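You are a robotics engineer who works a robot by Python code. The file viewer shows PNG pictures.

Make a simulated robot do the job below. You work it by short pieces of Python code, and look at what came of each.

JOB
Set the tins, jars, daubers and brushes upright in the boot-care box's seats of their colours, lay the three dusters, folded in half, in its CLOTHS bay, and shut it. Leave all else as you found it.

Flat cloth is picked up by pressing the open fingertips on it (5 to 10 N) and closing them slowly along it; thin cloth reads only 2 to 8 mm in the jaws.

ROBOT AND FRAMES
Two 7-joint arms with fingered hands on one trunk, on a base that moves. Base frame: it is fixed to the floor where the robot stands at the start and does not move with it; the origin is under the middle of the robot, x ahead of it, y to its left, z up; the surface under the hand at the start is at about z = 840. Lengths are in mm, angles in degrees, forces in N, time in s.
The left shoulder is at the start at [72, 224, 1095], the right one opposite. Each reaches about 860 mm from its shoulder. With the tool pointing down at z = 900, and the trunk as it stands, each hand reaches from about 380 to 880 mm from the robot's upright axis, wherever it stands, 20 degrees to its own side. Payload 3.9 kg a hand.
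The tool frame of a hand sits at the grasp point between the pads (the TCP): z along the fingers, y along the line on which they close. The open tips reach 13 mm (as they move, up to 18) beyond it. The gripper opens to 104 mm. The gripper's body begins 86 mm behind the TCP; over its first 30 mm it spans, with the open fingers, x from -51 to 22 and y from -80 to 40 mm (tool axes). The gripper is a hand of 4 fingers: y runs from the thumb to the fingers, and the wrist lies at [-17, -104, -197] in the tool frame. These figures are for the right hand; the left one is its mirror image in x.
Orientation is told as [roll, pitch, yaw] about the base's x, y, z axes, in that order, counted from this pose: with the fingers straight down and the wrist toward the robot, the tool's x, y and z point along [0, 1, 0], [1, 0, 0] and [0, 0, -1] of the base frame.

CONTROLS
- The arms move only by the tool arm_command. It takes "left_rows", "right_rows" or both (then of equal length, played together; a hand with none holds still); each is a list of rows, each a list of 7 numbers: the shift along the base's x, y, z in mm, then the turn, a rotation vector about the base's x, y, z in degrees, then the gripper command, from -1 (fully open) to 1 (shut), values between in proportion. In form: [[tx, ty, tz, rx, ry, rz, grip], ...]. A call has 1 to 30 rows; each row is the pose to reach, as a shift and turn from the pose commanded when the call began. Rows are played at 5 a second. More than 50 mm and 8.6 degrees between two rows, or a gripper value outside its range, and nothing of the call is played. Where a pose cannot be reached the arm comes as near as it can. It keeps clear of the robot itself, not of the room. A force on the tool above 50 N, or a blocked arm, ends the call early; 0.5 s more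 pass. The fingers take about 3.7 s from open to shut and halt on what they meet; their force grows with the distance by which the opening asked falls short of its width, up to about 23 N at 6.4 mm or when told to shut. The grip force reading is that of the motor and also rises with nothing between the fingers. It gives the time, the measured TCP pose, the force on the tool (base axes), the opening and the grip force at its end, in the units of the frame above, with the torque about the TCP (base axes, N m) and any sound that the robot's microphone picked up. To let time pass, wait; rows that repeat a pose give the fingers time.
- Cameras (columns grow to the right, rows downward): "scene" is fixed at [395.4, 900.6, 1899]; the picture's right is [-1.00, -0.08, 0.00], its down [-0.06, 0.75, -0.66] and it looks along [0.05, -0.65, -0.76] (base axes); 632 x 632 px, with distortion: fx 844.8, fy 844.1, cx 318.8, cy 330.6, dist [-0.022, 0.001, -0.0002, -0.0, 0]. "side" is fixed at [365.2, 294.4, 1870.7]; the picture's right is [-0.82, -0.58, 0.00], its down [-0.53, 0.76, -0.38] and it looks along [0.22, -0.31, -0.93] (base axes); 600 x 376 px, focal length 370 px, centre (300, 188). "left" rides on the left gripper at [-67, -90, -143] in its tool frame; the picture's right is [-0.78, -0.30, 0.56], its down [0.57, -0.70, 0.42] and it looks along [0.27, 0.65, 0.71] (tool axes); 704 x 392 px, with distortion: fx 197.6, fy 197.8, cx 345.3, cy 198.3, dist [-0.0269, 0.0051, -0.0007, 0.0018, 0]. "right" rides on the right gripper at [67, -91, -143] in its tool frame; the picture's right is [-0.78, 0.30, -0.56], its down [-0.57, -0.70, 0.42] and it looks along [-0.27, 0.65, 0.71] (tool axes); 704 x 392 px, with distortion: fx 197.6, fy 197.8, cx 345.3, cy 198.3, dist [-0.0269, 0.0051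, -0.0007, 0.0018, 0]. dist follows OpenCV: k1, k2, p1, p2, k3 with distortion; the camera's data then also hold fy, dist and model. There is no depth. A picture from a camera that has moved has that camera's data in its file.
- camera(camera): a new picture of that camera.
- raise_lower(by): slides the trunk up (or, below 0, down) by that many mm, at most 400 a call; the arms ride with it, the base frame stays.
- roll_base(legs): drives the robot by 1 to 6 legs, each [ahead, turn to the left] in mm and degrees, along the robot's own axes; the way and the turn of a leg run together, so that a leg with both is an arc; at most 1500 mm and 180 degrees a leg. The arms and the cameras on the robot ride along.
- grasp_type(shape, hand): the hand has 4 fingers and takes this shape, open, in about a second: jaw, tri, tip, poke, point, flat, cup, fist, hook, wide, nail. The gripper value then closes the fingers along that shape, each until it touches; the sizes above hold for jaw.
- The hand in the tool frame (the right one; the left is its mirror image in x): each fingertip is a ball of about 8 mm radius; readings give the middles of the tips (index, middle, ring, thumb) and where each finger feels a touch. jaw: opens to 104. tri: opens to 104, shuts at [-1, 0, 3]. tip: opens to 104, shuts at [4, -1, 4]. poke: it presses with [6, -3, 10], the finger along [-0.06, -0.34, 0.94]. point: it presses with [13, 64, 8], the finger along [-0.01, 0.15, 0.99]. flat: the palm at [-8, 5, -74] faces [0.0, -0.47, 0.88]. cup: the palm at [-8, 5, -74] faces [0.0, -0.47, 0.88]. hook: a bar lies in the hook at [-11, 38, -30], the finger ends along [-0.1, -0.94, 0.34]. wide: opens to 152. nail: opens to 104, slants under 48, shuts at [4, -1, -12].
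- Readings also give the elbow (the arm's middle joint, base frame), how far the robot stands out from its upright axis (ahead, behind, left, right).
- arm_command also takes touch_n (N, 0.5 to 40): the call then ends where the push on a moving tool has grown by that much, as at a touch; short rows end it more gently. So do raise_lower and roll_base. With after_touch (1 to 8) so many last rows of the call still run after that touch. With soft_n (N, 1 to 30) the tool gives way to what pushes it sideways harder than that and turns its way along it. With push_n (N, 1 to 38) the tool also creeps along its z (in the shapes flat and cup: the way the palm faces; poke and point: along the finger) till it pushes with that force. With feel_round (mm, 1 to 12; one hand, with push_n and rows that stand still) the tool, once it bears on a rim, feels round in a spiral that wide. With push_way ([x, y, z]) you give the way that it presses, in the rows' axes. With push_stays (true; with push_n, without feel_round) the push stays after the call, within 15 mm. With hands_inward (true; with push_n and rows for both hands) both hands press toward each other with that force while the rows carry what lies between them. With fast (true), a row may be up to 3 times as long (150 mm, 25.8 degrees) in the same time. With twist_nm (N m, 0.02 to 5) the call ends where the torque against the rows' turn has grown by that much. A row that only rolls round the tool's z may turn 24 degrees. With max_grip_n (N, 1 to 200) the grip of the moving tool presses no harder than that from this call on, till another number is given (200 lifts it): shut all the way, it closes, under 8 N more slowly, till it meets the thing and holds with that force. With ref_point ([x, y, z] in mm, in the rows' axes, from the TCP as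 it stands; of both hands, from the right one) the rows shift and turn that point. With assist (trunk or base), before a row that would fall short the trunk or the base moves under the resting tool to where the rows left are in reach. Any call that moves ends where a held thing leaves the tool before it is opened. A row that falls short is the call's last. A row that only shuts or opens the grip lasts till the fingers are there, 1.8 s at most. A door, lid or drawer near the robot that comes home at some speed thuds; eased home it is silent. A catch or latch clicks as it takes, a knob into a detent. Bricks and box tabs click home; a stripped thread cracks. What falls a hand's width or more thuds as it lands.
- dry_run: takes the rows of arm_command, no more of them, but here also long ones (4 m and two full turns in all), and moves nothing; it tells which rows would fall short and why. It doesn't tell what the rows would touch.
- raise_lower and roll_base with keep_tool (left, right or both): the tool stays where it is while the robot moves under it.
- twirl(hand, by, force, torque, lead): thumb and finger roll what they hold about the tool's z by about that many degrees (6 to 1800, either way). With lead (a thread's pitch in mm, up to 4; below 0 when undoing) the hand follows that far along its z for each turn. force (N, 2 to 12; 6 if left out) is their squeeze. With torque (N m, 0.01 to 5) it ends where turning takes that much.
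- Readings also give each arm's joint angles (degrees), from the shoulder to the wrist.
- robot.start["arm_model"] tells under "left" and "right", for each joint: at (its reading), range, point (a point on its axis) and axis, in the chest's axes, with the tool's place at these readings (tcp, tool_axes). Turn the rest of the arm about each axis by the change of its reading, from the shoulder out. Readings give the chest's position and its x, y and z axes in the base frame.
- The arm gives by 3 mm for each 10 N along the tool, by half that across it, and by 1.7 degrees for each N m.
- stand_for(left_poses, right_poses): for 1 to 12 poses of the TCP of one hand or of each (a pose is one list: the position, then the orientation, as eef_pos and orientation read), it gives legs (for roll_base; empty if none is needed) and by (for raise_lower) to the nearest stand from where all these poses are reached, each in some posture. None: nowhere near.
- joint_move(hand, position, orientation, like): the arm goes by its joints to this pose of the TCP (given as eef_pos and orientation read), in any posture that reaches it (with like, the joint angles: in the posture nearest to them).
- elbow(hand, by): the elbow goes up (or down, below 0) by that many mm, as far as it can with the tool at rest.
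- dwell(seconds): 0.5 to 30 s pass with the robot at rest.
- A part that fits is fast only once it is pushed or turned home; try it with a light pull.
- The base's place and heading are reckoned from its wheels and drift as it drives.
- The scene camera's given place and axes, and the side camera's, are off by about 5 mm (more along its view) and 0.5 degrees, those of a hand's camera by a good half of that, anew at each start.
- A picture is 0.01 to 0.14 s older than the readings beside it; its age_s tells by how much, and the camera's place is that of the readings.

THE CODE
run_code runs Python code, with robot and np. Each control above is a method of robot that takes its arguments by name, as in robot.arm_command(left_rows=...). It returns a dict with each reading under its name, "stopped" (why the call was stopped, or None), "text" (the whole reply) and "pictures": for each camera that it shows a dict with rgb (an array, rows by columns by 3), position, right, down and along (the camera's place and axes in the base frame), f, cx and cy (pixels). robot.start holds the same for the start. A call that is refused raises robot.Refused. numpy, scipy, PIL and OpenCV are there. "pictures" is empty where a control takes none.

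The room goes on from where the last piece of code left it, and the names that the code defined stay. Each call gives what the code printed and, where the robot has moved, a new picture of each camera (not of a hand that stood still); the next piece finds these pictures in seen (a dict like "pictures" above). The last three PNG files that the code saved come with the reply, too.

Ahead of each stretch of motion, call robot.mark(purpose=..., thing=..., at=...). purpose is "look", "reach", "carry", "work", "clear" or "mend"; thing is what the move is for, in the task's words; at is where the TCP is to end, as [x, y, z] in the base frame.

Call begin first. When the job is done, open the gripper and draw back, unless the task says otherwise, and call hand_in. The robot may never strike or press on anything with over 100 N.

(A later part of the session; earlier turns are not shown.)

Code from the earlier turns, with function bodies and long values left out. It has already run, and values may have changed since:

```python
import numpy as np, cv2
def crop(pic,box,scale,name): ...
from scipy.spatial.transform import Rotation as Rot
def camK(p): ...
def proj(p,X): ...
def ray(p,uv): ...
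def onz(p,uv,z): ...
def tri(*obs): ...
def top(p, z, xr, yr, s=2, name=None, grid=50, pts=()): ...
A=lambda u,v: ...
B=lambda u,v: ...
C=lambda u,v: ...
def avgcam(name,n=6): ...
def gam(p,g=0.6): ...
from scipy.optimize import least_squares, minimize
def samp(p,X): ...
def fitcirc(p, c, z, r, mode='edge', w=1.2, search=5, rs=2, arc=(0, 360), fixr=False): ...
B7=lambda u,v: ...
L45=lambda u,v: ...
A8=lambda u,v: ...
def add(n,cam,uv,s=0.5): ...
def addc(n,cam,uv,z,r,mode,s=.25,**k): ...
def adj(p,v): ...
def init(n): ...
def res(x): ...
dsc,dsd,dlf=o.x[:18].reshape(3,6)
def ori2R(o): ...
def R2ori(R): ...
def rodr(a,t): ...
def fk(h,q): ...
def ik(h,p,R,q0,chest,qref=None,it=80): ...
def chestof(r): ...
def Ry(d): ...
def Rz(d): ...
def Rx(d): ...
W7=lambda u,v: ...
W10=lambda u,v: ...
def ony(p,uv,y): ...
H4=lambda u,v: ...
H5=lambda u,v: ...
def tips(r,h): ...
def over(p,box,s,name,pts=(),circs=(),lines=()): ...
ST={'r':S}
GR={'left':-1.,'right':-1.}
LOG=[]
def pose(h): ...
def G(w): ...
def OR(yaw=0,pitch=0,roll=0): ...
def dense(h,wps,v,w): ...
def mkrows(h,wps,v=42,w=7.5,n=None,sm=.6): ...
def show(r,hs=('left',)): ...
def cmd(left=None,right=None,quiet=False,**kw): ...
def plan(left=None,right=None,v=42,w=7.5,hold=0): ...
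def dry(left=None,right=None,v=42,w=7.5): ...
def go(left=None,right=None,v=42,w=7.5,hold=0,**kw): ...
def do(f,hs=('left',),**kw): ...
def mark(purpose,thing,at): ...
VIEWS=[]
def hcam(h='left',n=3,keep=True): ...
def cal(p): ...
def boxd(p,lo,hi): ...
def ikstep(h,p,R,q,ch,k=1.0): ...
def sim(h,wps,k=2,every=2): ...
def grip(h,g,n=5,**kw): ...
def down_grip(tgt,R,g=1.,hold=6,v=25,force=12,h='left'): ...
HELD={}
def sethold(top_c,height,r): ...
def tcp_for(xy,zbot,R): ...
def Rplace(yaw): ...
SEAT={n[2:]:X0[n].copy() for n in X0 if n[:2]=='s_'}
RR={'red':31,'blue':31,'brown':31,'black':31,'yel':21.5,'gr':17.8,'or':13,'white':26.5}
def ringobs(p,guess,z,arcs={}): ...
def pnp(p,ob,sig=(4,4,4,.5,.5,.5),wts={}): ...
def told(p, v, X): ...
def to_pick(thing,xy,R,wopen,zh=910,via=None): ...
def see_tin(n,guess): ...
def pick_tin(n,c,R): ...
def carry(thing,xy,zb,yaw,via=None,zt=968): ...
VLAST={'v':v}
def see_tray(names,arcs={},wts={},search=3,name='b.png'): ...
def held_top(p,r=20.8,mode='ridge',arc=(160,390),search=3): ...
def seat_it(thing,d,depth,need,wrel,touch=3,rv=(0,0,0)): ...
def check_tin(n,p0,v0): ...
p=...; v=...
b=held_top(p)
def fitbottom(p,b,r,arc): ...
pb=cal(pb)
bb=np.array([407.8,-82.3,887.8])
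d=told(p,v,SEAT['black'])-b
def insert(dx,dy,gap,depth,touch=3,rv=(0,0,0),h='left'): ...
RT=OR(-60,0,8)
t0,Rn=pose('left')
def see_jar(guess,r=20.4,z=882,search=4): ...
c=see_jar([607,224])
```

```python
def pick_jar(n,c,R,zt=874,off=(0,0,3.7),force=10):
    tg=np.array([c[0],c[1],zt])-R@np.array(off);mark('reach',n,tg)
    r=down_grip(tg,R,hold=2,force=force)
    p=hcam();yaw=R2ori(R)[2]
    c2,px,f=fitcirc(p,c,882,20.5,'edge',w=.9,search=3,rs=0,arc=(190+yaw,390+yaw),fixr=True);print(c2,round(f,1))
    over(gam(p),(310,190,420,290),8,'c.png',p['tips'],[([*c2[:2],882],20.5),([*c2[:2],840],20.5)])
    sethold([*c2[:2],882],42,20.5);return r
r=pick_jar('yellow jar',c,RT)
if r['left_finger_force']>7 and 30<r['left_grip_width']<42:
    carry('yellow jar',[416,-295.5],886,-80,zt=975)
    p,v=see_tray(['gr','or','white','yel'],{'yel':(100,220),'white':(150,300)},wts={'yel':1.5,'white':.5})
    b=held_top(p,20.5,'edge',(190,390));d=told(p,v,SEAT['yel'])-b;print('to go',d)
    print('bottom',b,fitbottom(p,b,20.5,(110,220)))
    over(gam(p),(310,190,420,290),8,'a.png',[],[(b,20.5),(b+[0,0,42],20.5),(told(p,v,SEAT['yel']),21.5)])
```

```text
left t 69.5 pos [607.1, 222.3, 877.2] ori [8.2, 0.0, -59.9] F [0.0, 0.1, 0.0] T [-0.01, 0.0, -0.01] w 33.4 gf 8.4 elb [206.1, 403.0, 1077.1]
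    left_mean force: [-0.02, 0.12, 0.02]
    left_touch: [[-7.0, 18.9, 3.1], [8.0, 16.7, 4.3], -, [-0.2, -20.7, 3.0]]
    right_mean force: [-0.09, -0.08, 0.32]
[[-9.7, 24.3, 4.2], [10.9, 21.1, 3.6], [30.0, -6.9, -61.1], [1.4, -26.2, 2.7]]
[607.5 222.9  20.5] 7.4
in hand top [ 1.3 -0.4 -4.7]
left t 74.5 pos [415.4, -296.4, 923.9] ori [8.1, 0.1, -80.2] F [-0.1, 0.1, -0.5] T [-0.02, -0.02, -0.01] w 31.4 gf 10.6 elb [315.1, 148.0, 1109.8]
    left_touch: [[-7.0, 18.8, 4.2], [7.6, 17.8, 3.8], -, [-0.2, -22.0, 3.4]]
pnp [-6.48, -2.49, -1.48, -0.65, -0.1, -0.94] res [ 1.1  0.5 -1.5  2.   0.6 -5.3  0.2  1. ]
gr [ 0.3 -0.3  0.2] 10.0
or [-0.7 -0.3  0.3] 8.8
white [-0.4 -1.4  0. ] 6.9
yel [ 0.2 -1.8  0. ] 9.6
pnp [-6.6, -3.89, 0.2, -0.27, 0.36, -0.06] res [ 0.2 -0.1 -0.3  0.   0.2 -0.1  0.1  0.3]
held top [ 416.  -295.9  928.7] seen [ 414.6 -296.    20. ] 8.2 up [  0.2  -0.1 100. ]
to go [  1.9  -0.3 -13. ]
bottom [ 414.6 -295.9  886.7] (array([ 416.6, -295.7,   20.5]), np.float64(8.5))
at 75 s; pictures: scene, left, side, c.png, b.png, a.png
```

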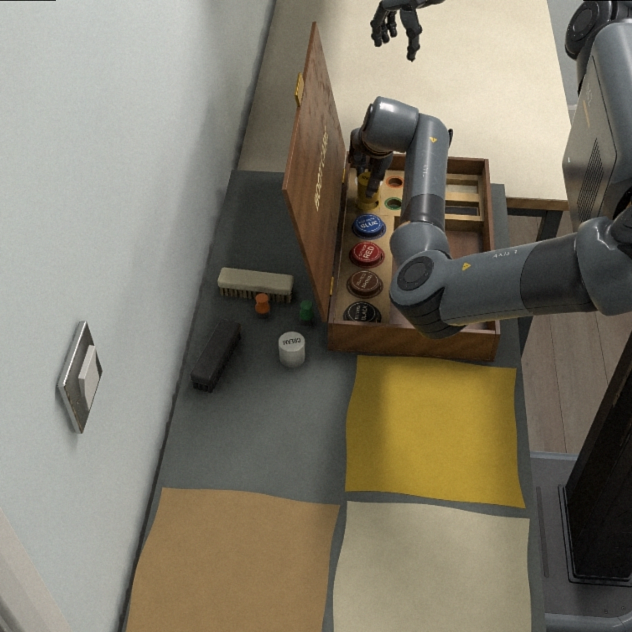

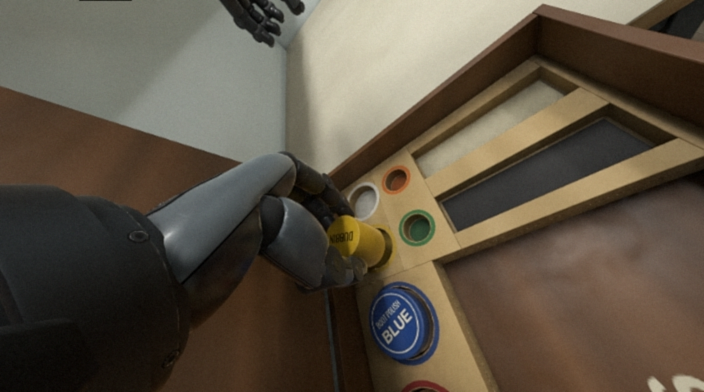

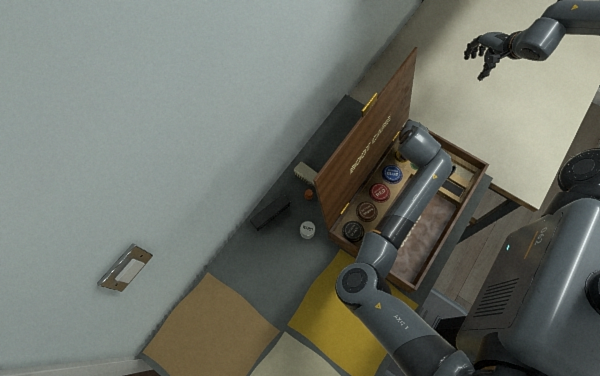

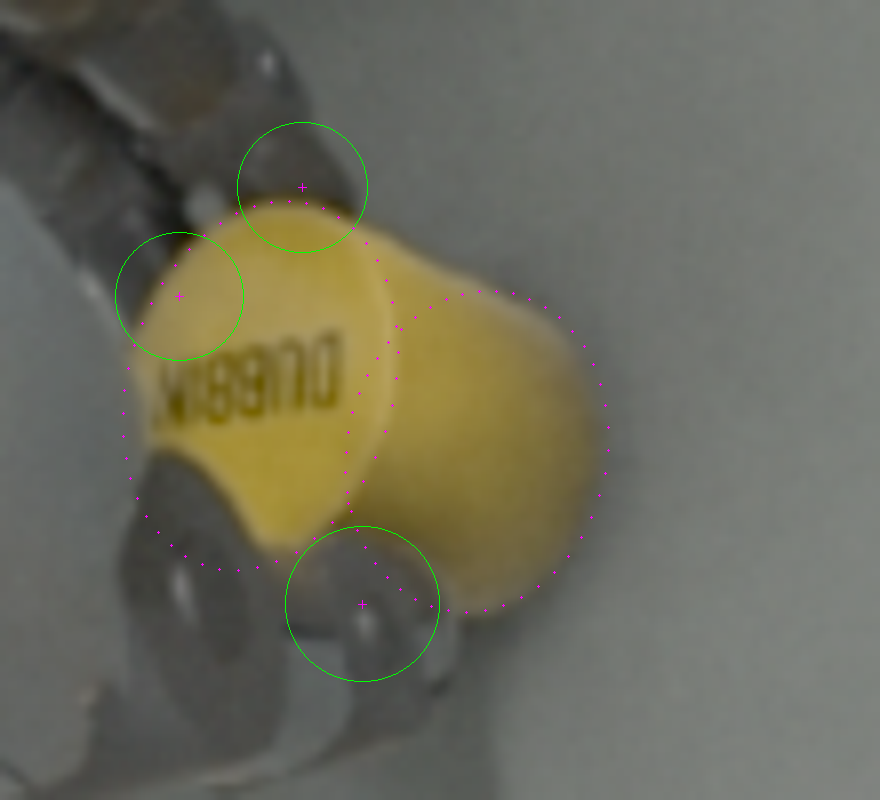

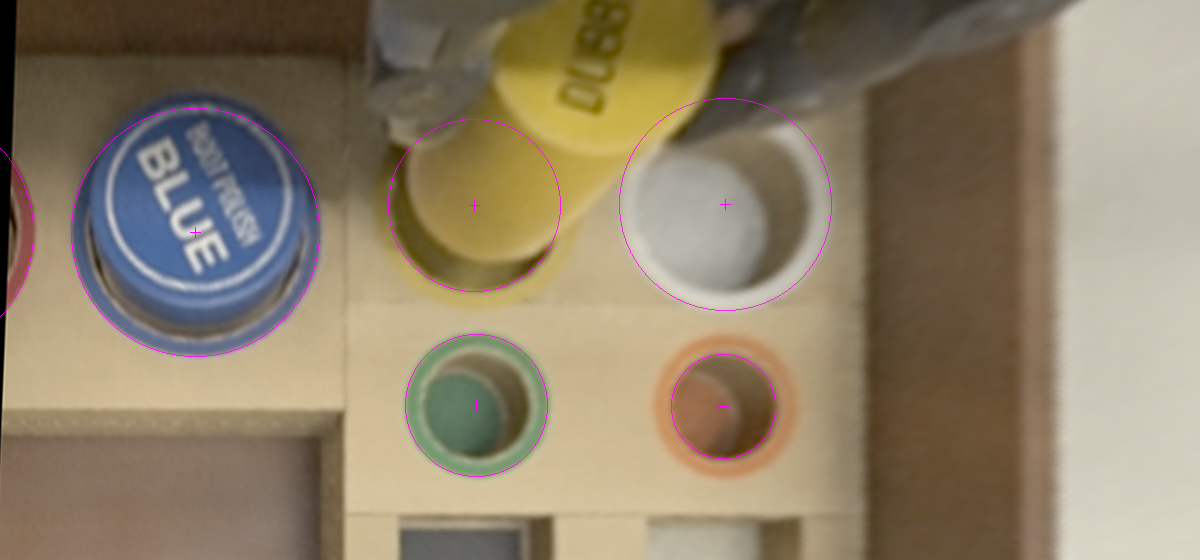

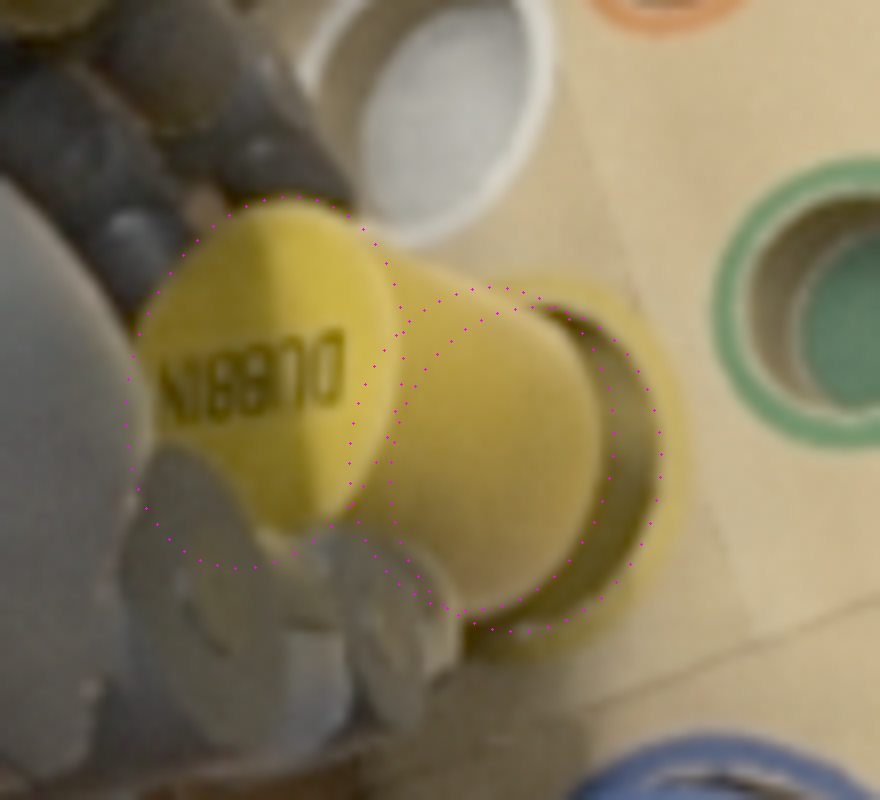

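```python
p,v=see_tray(['gr','or','white','yel','blue'],{'yel':(100,220),'white':(150,300),'blue':(90,270)},wts={'yel':1.,'white':.5,'blue':.3},search=1)
X=told(p,v,SEAT['yel']);print(X)
d=X-np.array([415.4,-295.9,886.7]);print(d)
if np.abs(d[:2]).max()<3.5:
    ok=seat_it('yellow jar',d,15,6,44)
    p2=hcam();over(gam(p2),(290,160,450,320),5,'a.png',[],[(X+[0,0,28.5],20.3)])
```

```text
pnp [-6.58, -3.78, -0.09, -0.34, 0.39, 0.02] res [-0.1 -0.1 -0.1  0.   0.1 -0.3  0.   0.5  0.2 -0. ]
gr [-0.   0.   0.2] 10.2
or [-0.1  0.1  0.2] 9.1
white [0.2 0.2 0. ] 7.1
yel [-0.1 -0.6  0. ] 9.9
blue [ 0.1 -0.   0. ] 11.0
pnp [-6.54, -3.68, -0.12, -0.38, 0.41, 0.02] res [-0.1 -0.  -0.2 -0.   0.2 -0.4  0.1  0.5  0.2 -0. ]
[ 416.4 -296.3  874. ]
[  1.   -0.4 -12.7]
left t 77.1 pos [416.6, -296.7, 896.1] ori [8.1, -0.1, -80.2] F [0.1, -1.0, -0.5] T [-0.03, -0.02, 0.0] w 31.4 gf 9.8 elb [317.0, 147.9, 1112.9]
    left_touch: [[-6.8, 18.3, 3.2], [7.6, 18.2, 3.9], -, [0.3, -21.1, 3.5]]
moved [  1.2  -0.3 -27.8] into seat 15.1
left t 78.8 pos [417.0, -296.8, 897.5] ori [8.1, 0.0, -80.1] F [0.0, -0.1, -0.5] T [-0.04, -0.02, 0.0] w 42.6 gf 0.0 elb [317.1, 147.8, 1113.9]
at 79 s; pictures: scene, left, side, b.png, a.png
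```

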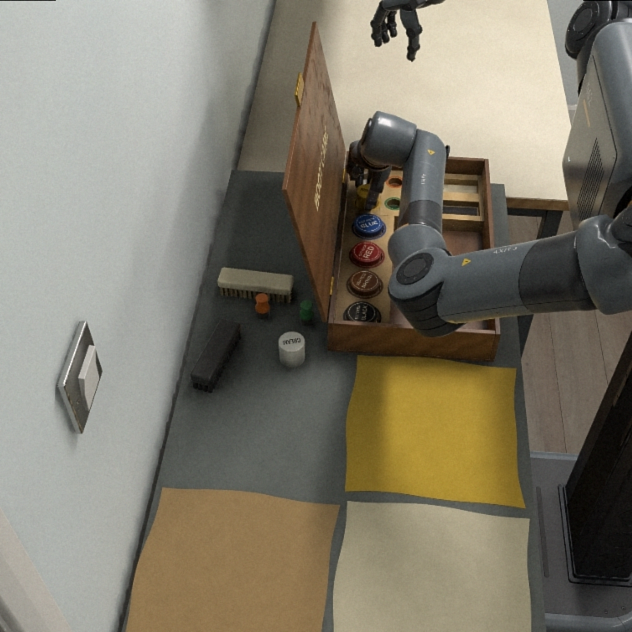

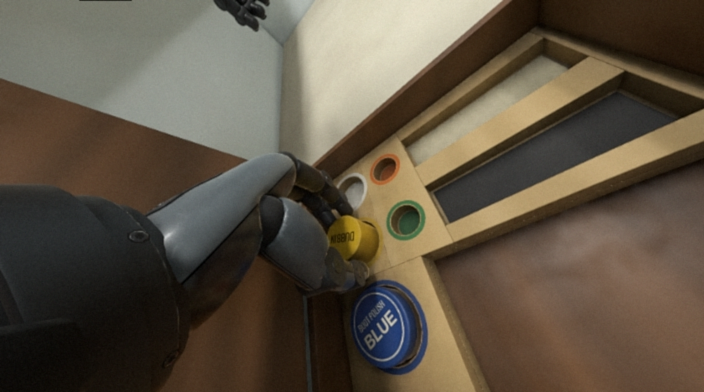

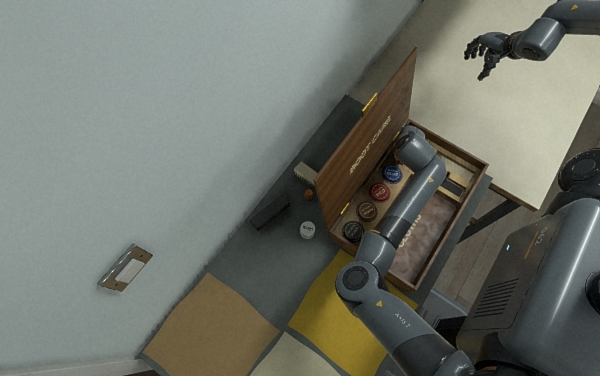

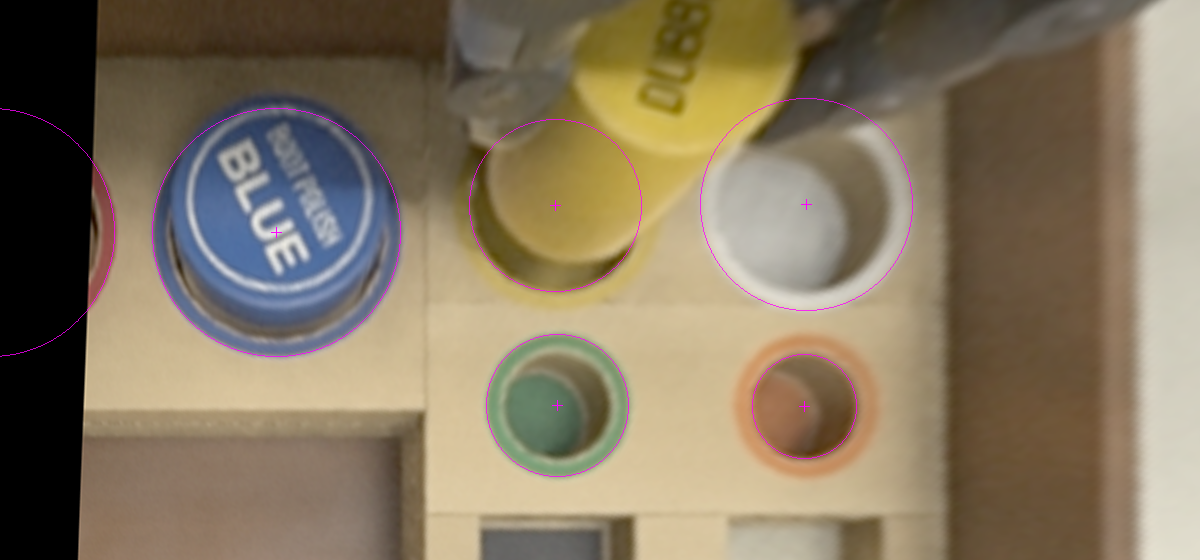

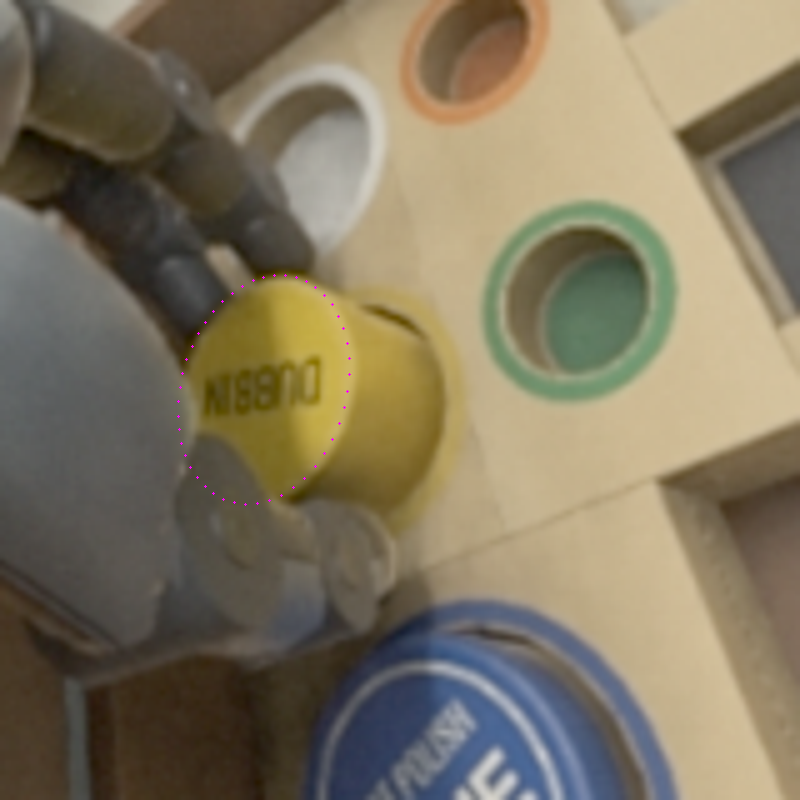

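```python
def hand_spheres(w,shape='tip',h='left'):
    t=w/2+8;Sx=[]
    for x in(-9,13,35):
        for s in np.linspace(0,1,5):Sx.append([x,-45+65*s,-128+43*s,16])
    for s in np.linspace(0,1,4):Sx.append([17,-58-46*s,-136-61*s,42])
    Sx+=[[-72,-100,-154,24],[-45,-85,-150,14]]
    def chain(pts):
        for a,b in zip(pts[:-1],pts[1:]):
            for s in np.linspace(0,1,4):Sx.append(list(np.array(a)*(1-s)+np.array(b)*s))
    chain([[0,-28,-87,18],[0,-33-.17*t,-43,13],[0,-t-6+.1*t,-8,10.5],[0,-t,3,8.5]])
    for k,x in enumerate((-11,11,35)):
        ext=k==0 or (k==1 and shape!='tip') or shape=='jaw'
        if ext:chain([[x,29,-81,12],[x,28+.6*t,-38,10],[x,t+13-.12*t,-13,9],[x*.9,t,4,8.5]])
        else:chain([[x,29,-81,12],[x,20,-30,10],[x*.9,-6,-55,9]])
    Sx=np.array(Sx,float)
    if h=='right':Sx[:,0]*=-1
    return Sx
la=np.radians(13.5);LIDR=np.array([[np.cos(la),0,-np.sin(la)],[0,1,0],[np.sin(la),0,np.cos(la)]]);LIDO=np.array([452.5,0,910.])
BOXES={'back':([446,-403,840],[453,32,910]),'front':([188,-403,840],[196,32,910]),'right':([188,-403,840],[453,-397,910]),'leftw':([188,24,840],[453,32,910]),'wall':([695,-2000,0],[900,2000,2000]),'tray':([357,-400,840],[450,30,873.6]),'tray2':([190,-400,840],[450,-267,873.6]),'table':([140,-430,800],[690,570,840])}
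CYL={'cream':(510.7,51.2,20.5,882),'green':(495.5,-31.1,12,881),'orange':(569.5,-39.2,12,881),'yj':(408.6,-301,20.5,902),'bt':(401.8,-231.4,24.5,887)}
def clear(t,R,w,shape,skip=(),h='left',extra={}):
    Sx=hand_spheres(w,shape,h);c=t+Sx[:,:3]@R.T;r=Sx[:,3];o={}
    o['lid']=(boxd((c-LIDO)@LIDR.T,[0,-403,0],[10,32,270])-r).min()
    for k,(lo,hi) in BOXES.items():o[k]=(boxd(c,lo,hi)-r).min()
    for k,(x,y,rr,zt) in {**CYL,**extra}.items():
        o[k]=(np.hypot(np.maximum(0,np.hypot(c[:,0]-x,c[:,1]-y)-rr),np.maximum(0,c[:,2]-zt))-r).min()
    o={k:round(float(x),1) for k,x in o.items() if k not in skip}
    return dict(sorted(o.items(),key=lambda a:a[1])[:3])
print('check black',clear(np.array([401.6,-18.5,891.5]),OR(-50,0,14),50,'tri'))
for pit,rol in[(0,0),(-12,0),(-12,5),(-15,0),(-8,8)]:
    print('pitch',pit,'roll',rol)
    for yaw in(-60,-80):print('  pick',yaw,clear(np.array([510.7,51.2,877]),OR(yaw,pit,rol),56,'tip',['cream']))
    for yaw in(-42,-50,-58):print('  place',yaw,clear(np.array([408.8,-363.8,900]),OR(yaw,pit,rol),44,'tip'))
```

```text
check black {'back': 2.6, 'tray': 3.1, 'leftw': 5.9}
pitch 0 roll 0
  pick -60 {'lid': 12.6, 'table': 24.5, 'green': 27.4}
  pick -80 {'lid': 11.7, 'green': 18.9, 'table': 24.5}
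  place -42 {'right': -7.8, 'lid': -0.1, 'back': 6.6}
  place -50 {'right': -8.8, 'lid': -1.4, 'back': 10.0}
  place -58 {'right': -8.8, 'lid': -2.0, 'yj': 8.8}
pitch -12 roll 0
  pick -60 {'lid': 14.2, 'table': 18.1, 'green': 30.9}
  pick -80 {'lid': 14.1, 'table': 18.1, 'green': 24.6}
  place -42 {'right': -4.6, 'lid': 5.6, 'tray': 8.7}
  place -50 {'right': -6.6, 'lid': 3.6, 'tray': 8.7}
  place -58 {'right': -8.1, 'lid': 2.3, 'yj': 7.4}
pitch -12 roll 5
  pick -60 {'lid': 7.3, 'table': 18.1, 'green': 30.1}
  pick -80 {'lid': 7.6, 'table': 18.1, 'green': 23.9}
  place -42 {'right': -4.8, 'lid': 8.5, 'tray': 8.7}
  place -50 {'right': -6.8, 'lid': 6.7, 'tray': 8.7}
  place -58 {'right': -8.3, 'lid': 5.5, 'yj': 8.0}
pitch -15 roll 0
  pick -60 {'lid': 14.3, 'table': 16.3, 'green': 31.5}
  pick -80 {'lid': 15.0, 'table': 16.3, 'green': 25.6}
  place -42 {'right': -4.2, 'lid': 7.0, 'tray': 7.2}
  place -50 {'right': -6.2, 'lid': 4.8, 'tray': 7.2}
  place -58 {'right': -7.7, 'lid': 3.3, 'yj': 6.3}
pitch -8 roll 8
  pick -60 {'lid': 2.6, 'table': 20.5, 'green': 28.1}
  pick -80 {'lid': 1.7, 'table': 20.5, 'green': 21.5}
  place -42 {'right': -7.5, 'lid': 8.1, 'back': 10.0}
  place -50 {'right': -8.1, 'lid': 6.7, 'tray': 10.8}
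  place -58 {'right': -8.7, 'lid': 5.9, 'yj': 8.5}
at 79 s; pictures: none, as the robot has not moved
```

```python
for pit,rol in[(-14,0),(-14,5),(-18,4)]:
    print('pitch',pit,'roll',rol)
    for yaw in(-15,-22,-30,-38):
        R=OR(yaw,pit,rol);mid=np.array([408.8,-363.8,902+5-5-26*np.sin(np.radians(-pit))]);t=mid-R@[-5,0,3.5]
        q,e,pts=ik('left',t,R,ST['r']['left_joint angles'],chestof(ST['r']))
        print('  place',yaw,clear(t,R,43,'tip'),q.round(),round(e,1))
```

```text
pitch -14 roll 0
  place -15 {'back': 0.2, 'lid': 5.8, 'tray': 7.0} [ 58. -22. -91.  55.   4. -75.  96.] 53.5
  place -22 {'back': 1.9, 'tray': 7.0, 'tray2': 7.0} [ 53. -22. -87.  58.  -2. -70.  88.] 13.3
  place -30 {'back': 4.3, 'right': 4.4, 'tray': 7.0} [ 50. -19. -85.  62.  -4. -65.  80.] 0.0
  place -38 {'right': 1.4, 'lid': 5.3, 'tray': 7.0} [ 51. -16. -84.  66.  -1. -59.  73.] 0.0
pitch -14 roll 5
  place -15 {'back': 0.1, 'lid': 5.9, 'tray': 7.4} [ 64. -22. -95.  52.  12. -78.  97.] 93.6
  place -22 {'back': 1.9, 'right': 6.8, 'tray': 7.4} [ 60. -22. -92.  55.   5. -74.  89.] 49.3
  place -30 {'right': 3.4, 'back': 4.5, 'tray': 7.4} [ 53. -22. -87.  59.  -2. -68.  80.] 3.5
  place -38 {'right': 0.4, 'tray': 7.4, 'tray2': 7.4} [ 52. -18. -86.  63.  -2. -63.  73.] 0.0
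pitch -18 roll 4
  place -15 {'back': 1.4, 'tray': 3.6, 'tray2': 3.6} [ 57. -22. -94.  51.   1. -78.  96.] 92.7
  place -22 {'back': 3.2, 'tray': 3.6, 'tray2': 3.6} [ 53. -22. -90.  55.  -6. -73.  89.] 46.2
  place -30 {'tray': 3.6, 'tray2': 3.6, 'right': 4.4} [ 46. -22. -85.  59. -13. -66.  79.] 0.0
  place -38 {'right': 1.6, 'tray': 3.6, 'tray2': 3.6} [ 46. -18. -85.  64. -11. -60.  73.] 0.0
at 79 s; pictures: none, as the robot has not moved
```

```python
R=OR(-34,-12,0);t=np.array([416,-359,902])-R@[-5,0,3.5]
r1=dry([(t+[-8,15,65],R),(t,R)])
RT=OR(-70,-12,0)
if 'every row' in r1['text']:
    t0,Rn=pose('left');tg=np.array([513.5,55.5,925])-RT@[-5,0,0]
    mark('reach','white jar',tg)
    go([(t0+[-3,2,45],None,None,25),([385,-200,968],None,-.3),([392,70,975],OR(-74,-6,2),-1),([480,100,965],RT,-1)])
    do(robot.grasp_type,shape='tip',hand='left');GR['left']=-1;print(ST['r']['left_fingertips'])
    go([(tg+[-3,8,18],RT,G(75)),(tg,RT,G(58),12)],v=14,hold=1);print(ST['r']['left_fingertips'])
    c=see_jar([513.5,55.5])
```

```text
10 rows: every row is in reach
left fingertips at the last pose, as now bent (base frame): [[437.0, -378.0, 908.0], [449.0, -362.0, 908.0], [420.0, -319.0, 957.0], [393.0, -337.0, 896.0]]
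left t 82.3 pos [479.4, 100.3, 965.9] ori [-0.3, -11.9, -70.0] F [-0.3, 0.4, 0.0] T [-0.06, -0.06, 0.02] w 101.8 gf 0.0 elb [202.1, 481.8, 1213.9]
left t 83.2 pos [479.3, 100.6, 965.3] ori [-0.3, -11.8, -69.9] F [-0.1, -0.1, 0.3] T [0.03, -0.03, 0.0] w 98.0 gf 0.1 elb [202.1, 481.8, 1213.9]
[[-12.2, 57.9, 2.8], [11.4, -2.5, -44.3], [30.2, -6.9, -53.9], [-0.4, -60.2, 1.2]]
left t 85.5 pos [518.3, 56.9, 924.9] ori [0.2, -11.9, -70.0] F [-0.2, 0.3, 0.0] T [-0.04, -0.04, 0.02] w 57.5 gf 0.1 elb [243.0, 442.9, 1167.0]
[[-10.4, 36.6, 4.6], [10.9, -2.5, -47.3], [30.2, -6.9, -53.9], [-0.3, -37.5, 2.8]]
[517.2  53.7  20.3] 8.7
at 86 s; pictures: scene, left, side, a.png
```

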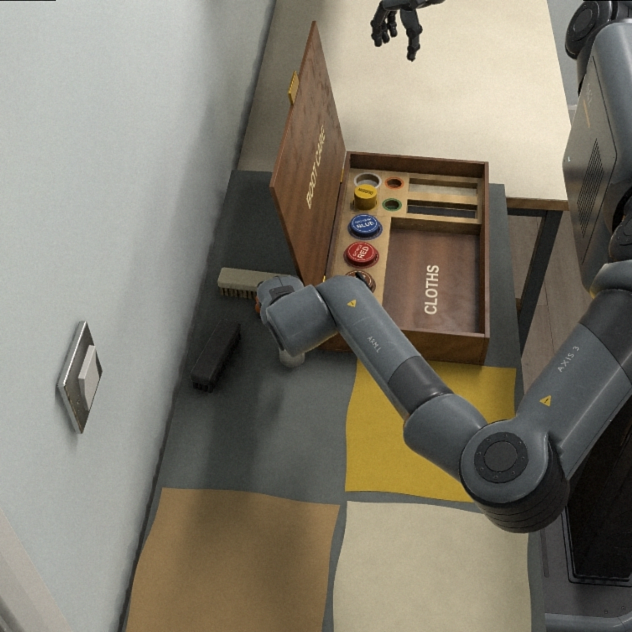

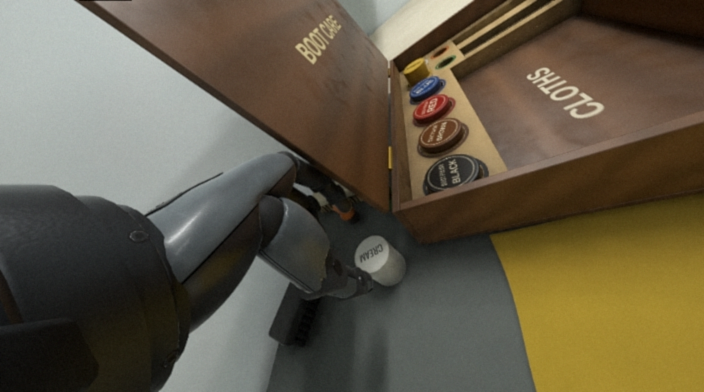

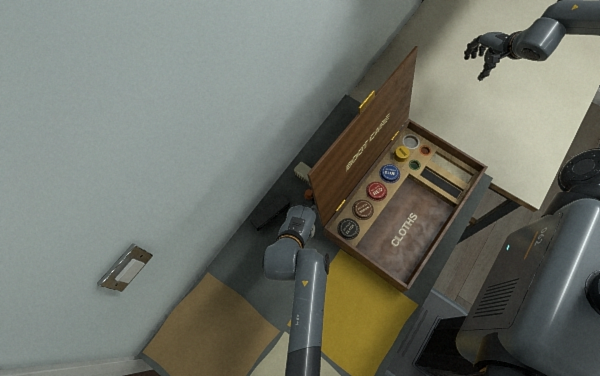

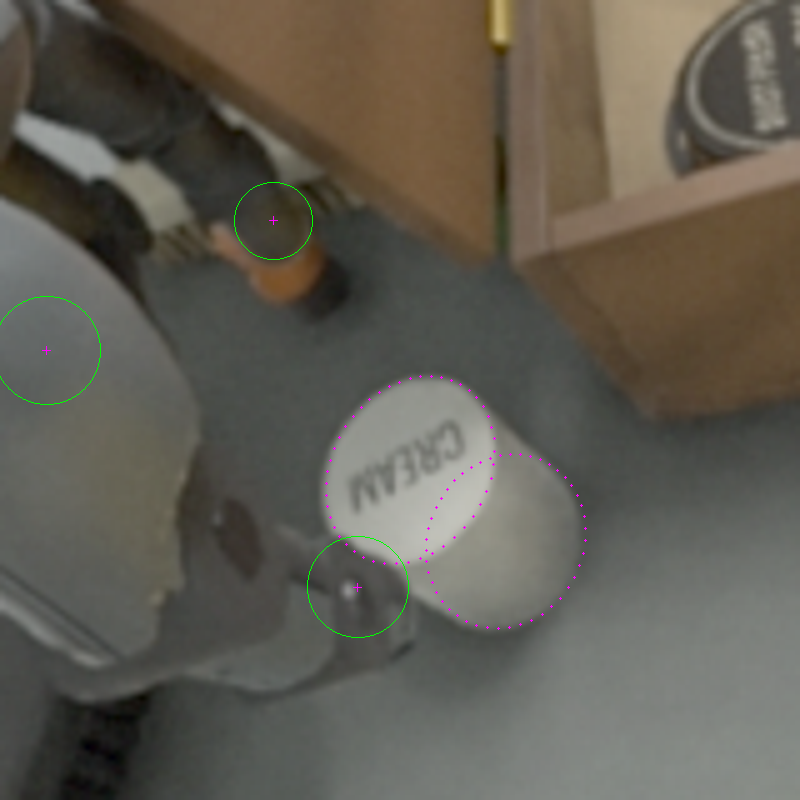

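```python
SEAT0={n:x.copy() for n,x in SEAT.items()};PIV=np.array([320.,-185,0])
def boxT(b):
    R=Rz(b[2]);return lambda X:(np.asarray(X,float)-PIV)@R.T+PIV+[b[0],b[1],0]
def boxTi(b):
    R=Rz(b[2]);return lambda X:(np.asarray(X,float)-PIV-[b[0],b[1],0])@R+PIV
def fixedcams(n=5):return adj(avgcam('scene',n),dsc),adj(avgcam('side',n),dsd)
SCn,SDn=fixedcams()
def fitbox(cams_,b0,names,search=5):
    T=boxT(b0);A_=[];B_=[]
    for cam,w in cams_:
        for n,z,rr,mode in names:
            c,px,f=fitcirc(cam,T(SEAT0[n]),z,rr,mode,w=w,search=search,rs=0);print(n,c,round(f,1));A_.append(SEAT0[n]);B_.append(c[:2])
    o=least_squares(lambda b:(boxT(b)(A_)[:,:2]-B_).ravel(),b0,loss='soft_l1');print('box',o.x.round(2).tolist(),o.fun);return o.x
NM=[('gr',873.6,17.8,'edge'),('or',873.6,13,'edge'),('blue',886.5,20.8,'ridge'),('red',886.5,20.8,'ridge')]
BX=fitbox([(SCn,1.2),(SDn,2)],[8,0,-1.5],NM)
T=boxT(BX)
top(gam(SDn),910,(160,540),(-440,80),2.4,'a.png',grid=0,pts=[T(x)[:2] for x in([188,-403,0],[188,32,0],[453,32,0],[453,-403,0])])
top(gam(SCn),873.6,(160,640),(-440,80),2.2,'b.png',grid=0,pts=[(*T(SEAT0[n])[:2],RR[n]) for n in RR])
print(tri((SCn,(273,186)),(SDn,(308,175))), T([514.7,31,1171]))
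for r in LOG[-3:]:print(r['text'].split('left_joint')[0][:0],[l for l in r['text'].split('\n') if 'leant' in l or 'sound' in l or 'touch' in l])
```

```text
gr [ 362.6 -298.7   18.2] 8.7
or [ 359.9 -360.2   13.4] 8.9
blue [ 410.4 -229.2   21. ] 10.4
red [ 412.9 -156.7   20.8] 9.0
gr [ 362.4 -298.5   17.8] 8.8
or [ 359.3 -360.1   13.2] 9.0
blue [ 409.9 -229.    21.3] 10.0
red [ 412.4 -156.2   21.6] 10.2
box [9.77, 5.55, -2.65] [ 0.4  1.  -0.   0.8 -1.1 -0.4 -0.3 -1.4  0.6  0.7  0.6  0.7 -0.6 -0.5  0.2 -1.9]
(array([ 531.1,   28.5, 1173.6]), [1.2, 1.2]) [ 534.3   27.3 1171. ]
 []
 []
 []
at 86 s; pictures: a.png, b.png
```

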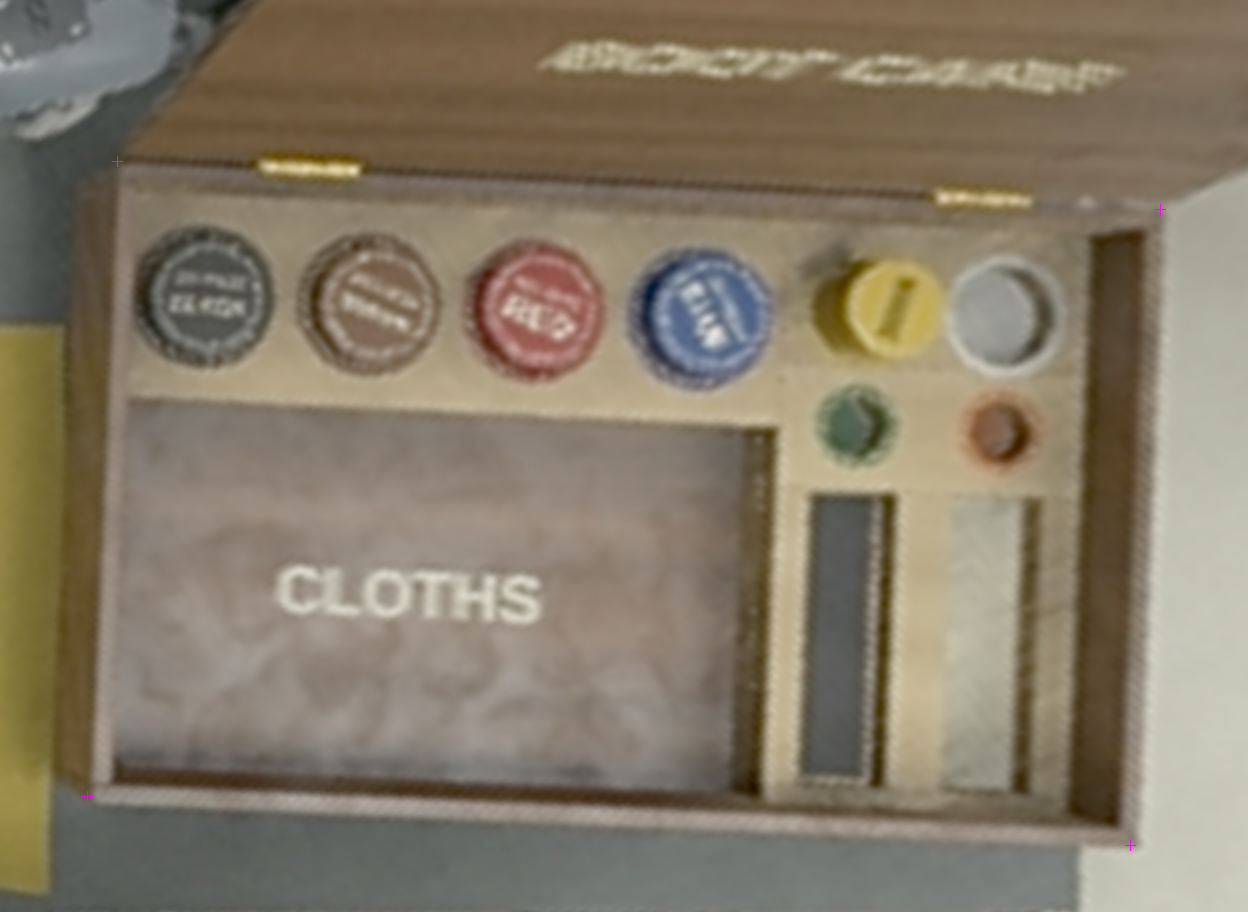

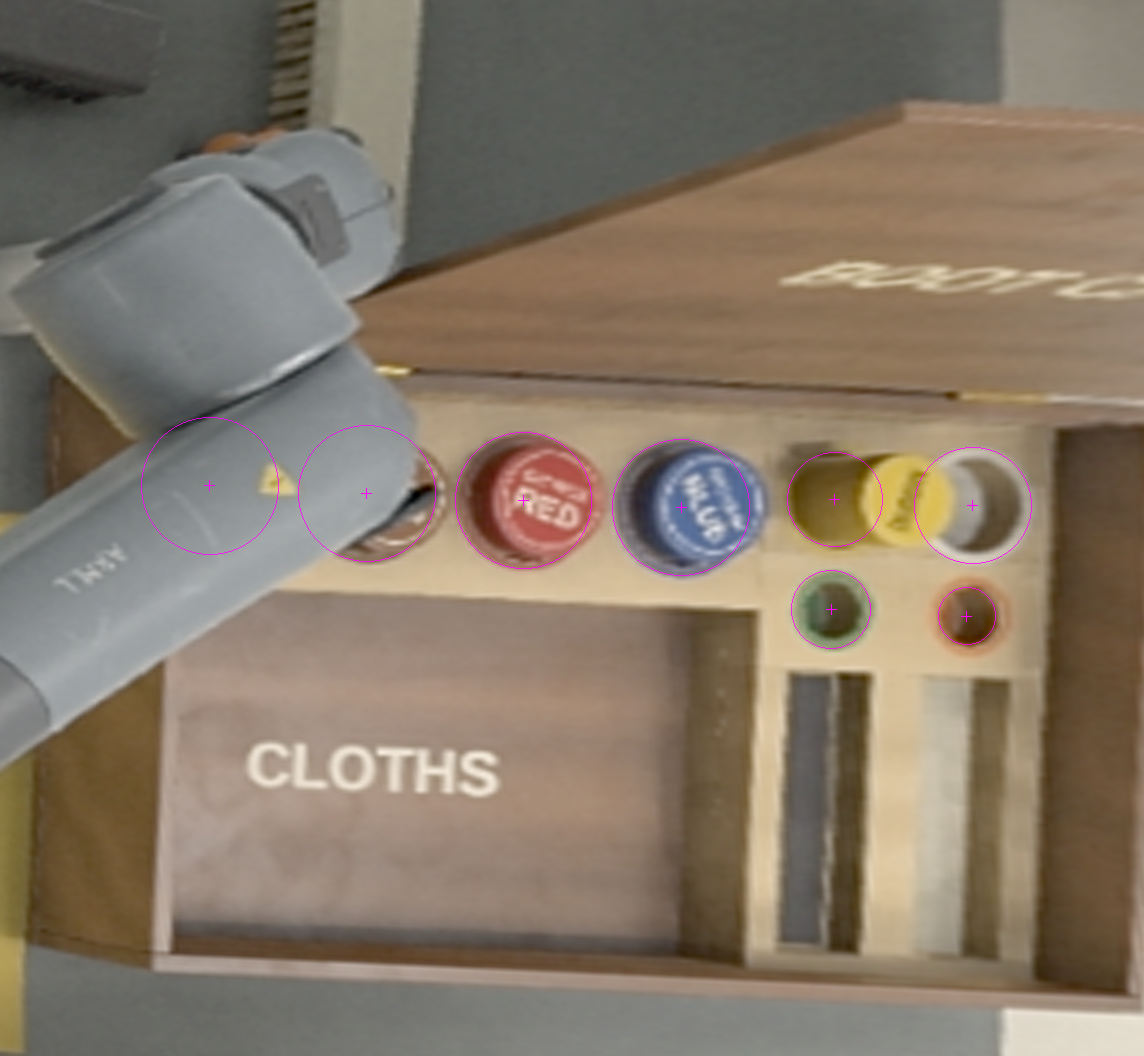

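```python
def setbox(b):
    global BX,SEAT
    BX=np.array(b,float);T=boxT(BX)
    for n in SEAT0:SEAT[n]=T(SEAT0[n])
setbox([9.7,5.2,-2.5])
OFF=np.array([6.5,3.5,-0.5])  # told minus world
LOOSE={'cream':(510.7,51.2,20.5,882),'green':(495.5,-31.1,12,881),'orange':(569.5,-39.2,12,881)}
INBOX={'yj':(408.6,-301,20.5,902),'t1':(401.8,-231.4,24.5,887),'t2':(401.8,-160,24.5,887),'t3':(401.8,-88,24.5,887),'t4':(401.8,-17,24.5,887)}
BRUSH={'bbrush':(629.5,75,75.3),'lbrush':(585,-80,-3.5)}
def cyld(c,x,y,rr,zt):return np.hypot(np.maximum(0,np.hypot(c[:,0]-x,c[:,1]-y)-rr),np.maximum(0,c[:,2]-zt))
def clear_s(c,r,skip=()):
    cb=boxTi(BX)(c);o={}
    o['lid']=(boxd((cb-LIDO)@LIDR.T,[0,-403,0],[10,32,270])-r).min()
    for k,(lo,hi) in BOXES.items():o[k]=(boxd(c if k in('wall','table') else cb,lo,hi)-r).min()
    for k,a in LOOSE.items():o[k]=(cyld(c,*a)-r).min()
    for k,a in INBOX.items():o[k]=(cyld(cb,*a)-r).min()
    for k,(x,y,a) in BRUSH.items():o[k]=(boxd((c-[x,y,0])@Rz(a),[-63,-17.5,840],[63,17.5,872])-r).min()
    return {k:round(float(x),1) for k,x in o.items() if k not in skip}
def low(o,n=3):return dict(sorted(o.items(),key=lambda a:a[1])[:n])
def clear(t,R,w,shape,skip=(),h='left',held=None):
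    Sx=hand_spheres(w,shape,h)
    if held is not None:Sx=np.vstack([Sx,held])
    return low(clear_s(t-OFF+Sx[:,:3]@R.T,Sx[:,3],skip))
def held_spheres():
    if 'sph' in HELD:return HELD['sph']
    r=HELD['r'];up=HELD['up'];a=np.cross(up,[1,0,0]);a/=np.linalg.norm(a);b=np.cross(up,a);out=[]
    for dz in(3,HELD['h']-3):
        for th in np.arange(0,6.28,.785):out.append([*(HELD['top']-up*dz+(r-3)*(a*np.cos(th)+b*np.sin(th))),3])
    return np.array(out)
def check(wps,w=None,skip=(),held=False,h='left',v=42,shape=None,arm=True):
    rows=mkrows(h,wps,v=v);p0,R0_=pose(h);shape=shape or ST['r'][h+'_shape'];worst={};prev=np.zeros(7);prev[6]=GR[h]
    q=ST['r'][h+'_joint angles'];ch=chestof(ST['r']);armw={}
    for i,row in enumerate(rows):
        for f in(.33,.66,1):
            x=prev*(1-f)+row*f;R=Rot.from_rotvec(x[3:6],degrees=True).as_matrix()@R0_
            ww=w if w is not None else 52*(1-x[6]);Sx=hand_spheres(ww,shape,h)
            if held:Sx=np.vstack([Sx,held_spheres()])
            for k,val in clear_s(p0+x[:3]-OFF+Sx[:,:3]@R.T,Sx[:,3],skip).items():
                if val<worst.get(k,(1e9,))[0]:worst[k]=(val,i)
        prev=row
        if arm:
            q,e,pts=ikstep(h,p0+row[:3],R,q,ch,2);c=np.vstack([np.linspace(pts[3],pts[4],3),np.linspace(pts[4],pts[5],7)])
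            for k,val in clear_s(c-OFF,np.r_[[55]*3,[42]*7]).items():
                if val<armw.get(k,(1e9,))[0]:armw[k]=(val,i)
    r=robot.dry_run(**{h+'_rows':rows.round(3).tolist()});ok='every row' in r['text']
    print(len(rows),'rows; hand',low(worst,4),'arm',low(armw,2),'' if ok else r['text'].split('\n')[0]);return ok,min(x[0] for x in worst.values())
R=pose('left')[1];print('now',clear(*pose('left'),57,'tip'))
mid=np.array([c[0],c[1],882-5.5-5.5]);tg=mid-R@[-4.5,-.5,3.7]
check([(tg,R)],skip=['cream'])
```

```text
now {'lid': -5.8, 'cream': 28.3, 'back': 39.1}
3 rows; hand {'lid': (-4.6, 0), 'table': (16.2, 2), 'green': (28.1, 2), 'back': (36.6, 0)} arm {'lid': (121.3, 2), 'cream': (163.1, 2)}
at 86 s; pictures: scene, side
```

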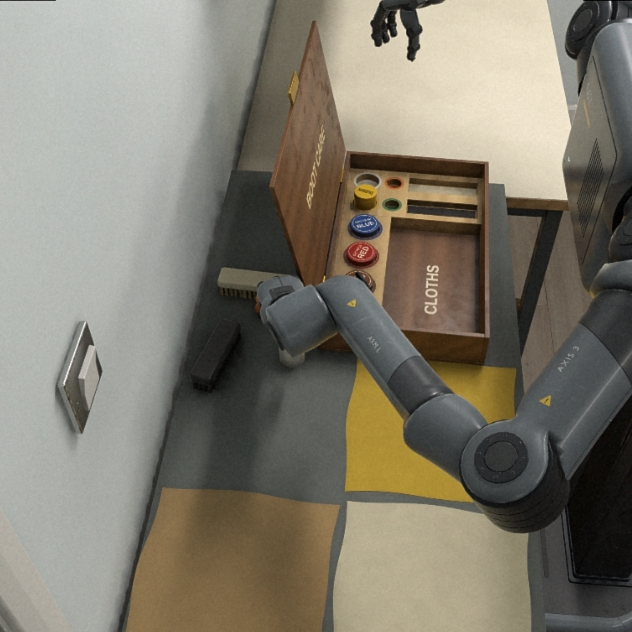

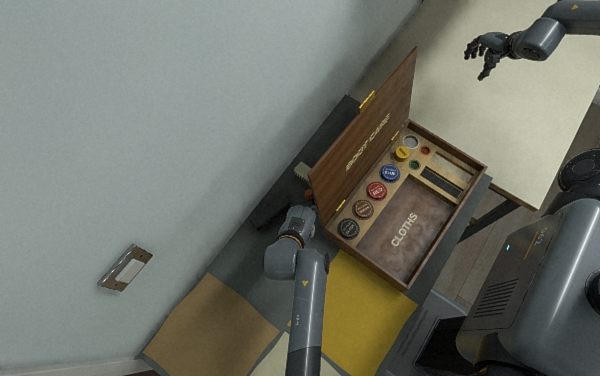

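```python
for pit,rol in[(-12,0),(-12,-5),(-12,-8)]:
    print('pitch',pit,'roll',rol)
    for yaw in(-60,-70,-85,-100,-115):
        R=OR(yaw,pit,rol);t=mid-R@[-4.5,-.5,3.7];print('  pick',yaw,clear(t,R,57,'tip',['cream']))
    for yaw in(-30,-36):
        R=OR(yaw,pit,rol);t=SEAT['white']+OFF+[0,0,28.4+5-11]-R@[-4.5,-.5,3.7];print('  place',yaw,clear(t,R,43,'tip'))
```

```text
pitch -12 roll 0
  pick -60 {'lid': 4.8, 'table': 16.2, 'green': 33.4}
  pick -70 {'lid': 3.8, 'table': 16.2, 'green': 28.5}
  pick -85 {'lid': 1.7, 'table': 16.2, 'green': 24.0}
  pick -100 {'lid': -1.9, 'table': 16.2, 'back': 16.7}
  pick -115 {'lid': -6.7, 'back': 6.8, 'leftw': 8.1}
  place -30 {'back': 2.6, 'right': 4.3, 'lid': 8.6}
  place -36 {'right': 1.8, 'back': 4.8, 'lid': 6.1}
pitch -12 roll -5
  pick -60 {'lid': 12.0, 'table': 15.8, 'green': 34.1}
  pick -70 {'lid': 11.0, 'table': 15.8, 'green': 29.3}
  pick -85 {'lid': 8.2, 'table': 15.8, 'green': 24.6}
  pick -100 {'lid': 4.0, 'table': 15.8, 'back': 18.5}
  pick -115 {'lid': -3.5, 'back': 8.4, 'leftw': 9.9}
  place -30 {'back': 2.4, 'right': 5.4, 'lid': 6.2}
  place -36 {'right': 2.8, 'lid': 3.2, 'back': 4.5}
pitch -12 roll -8
  pick -60 {'table': 15.6, 'lid': 16.4, 'green': 34.5}
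  pick -70 {'lid': 15.3, 'table': 15.6, 'green': 29.6}
  pick -85 {'lid': 12.3, 'table': 15.6, 'green': 24.9}
  pick -100 {'lid': 7.6, 'table': 15.6, 'back': 19.2}
  pick -115 {'lid': -1.5, 'back': 9.3, 'leftw': 10.6}
  place -30 {'back': 2.3, 'lid': 4.6, 'right': 5.7}
  place -36 {'lid': 1.5, 'right': 3.2, 'back': 4.3}
at 86 s; pictures: none, as the robot has not moved
```

```python
RT=OR(-62,-12,-4)
r=pick_jar('white jar',c,RT,zt=871,off=(-4.5,-.5,3.7),force=11)
```

```text
left t 89.0 pos [522.0, 56.3, 874.6] ori [-3.7, -12.2, -62.1] F [0.0, 0.0, -0.1] T [-0.04, -0.01, -0.01] w 37.0 gf 11.1 elb [238.1, 432.9, 1141.0]
    left_mean force: [0.05, -0.06, 0.14]
    left_touch: [[-9.3, 18.4, 3.0], -, -, [0.2, -23.4, 4.4]]
    right_mean force: [-0.2, -0.3, 0.31]
[[-8.5, 23.8, 4.3], [11.7, -2.5, -54.7], [30.4, -7.0, -61.1], [0.7, -28.8, 2.6]]
[516.6  56.1  20.5] 6.7
in hand top [-5.4 -0.7 -7.4]
at 89 s; pictures: scene, left, side, c.png
```

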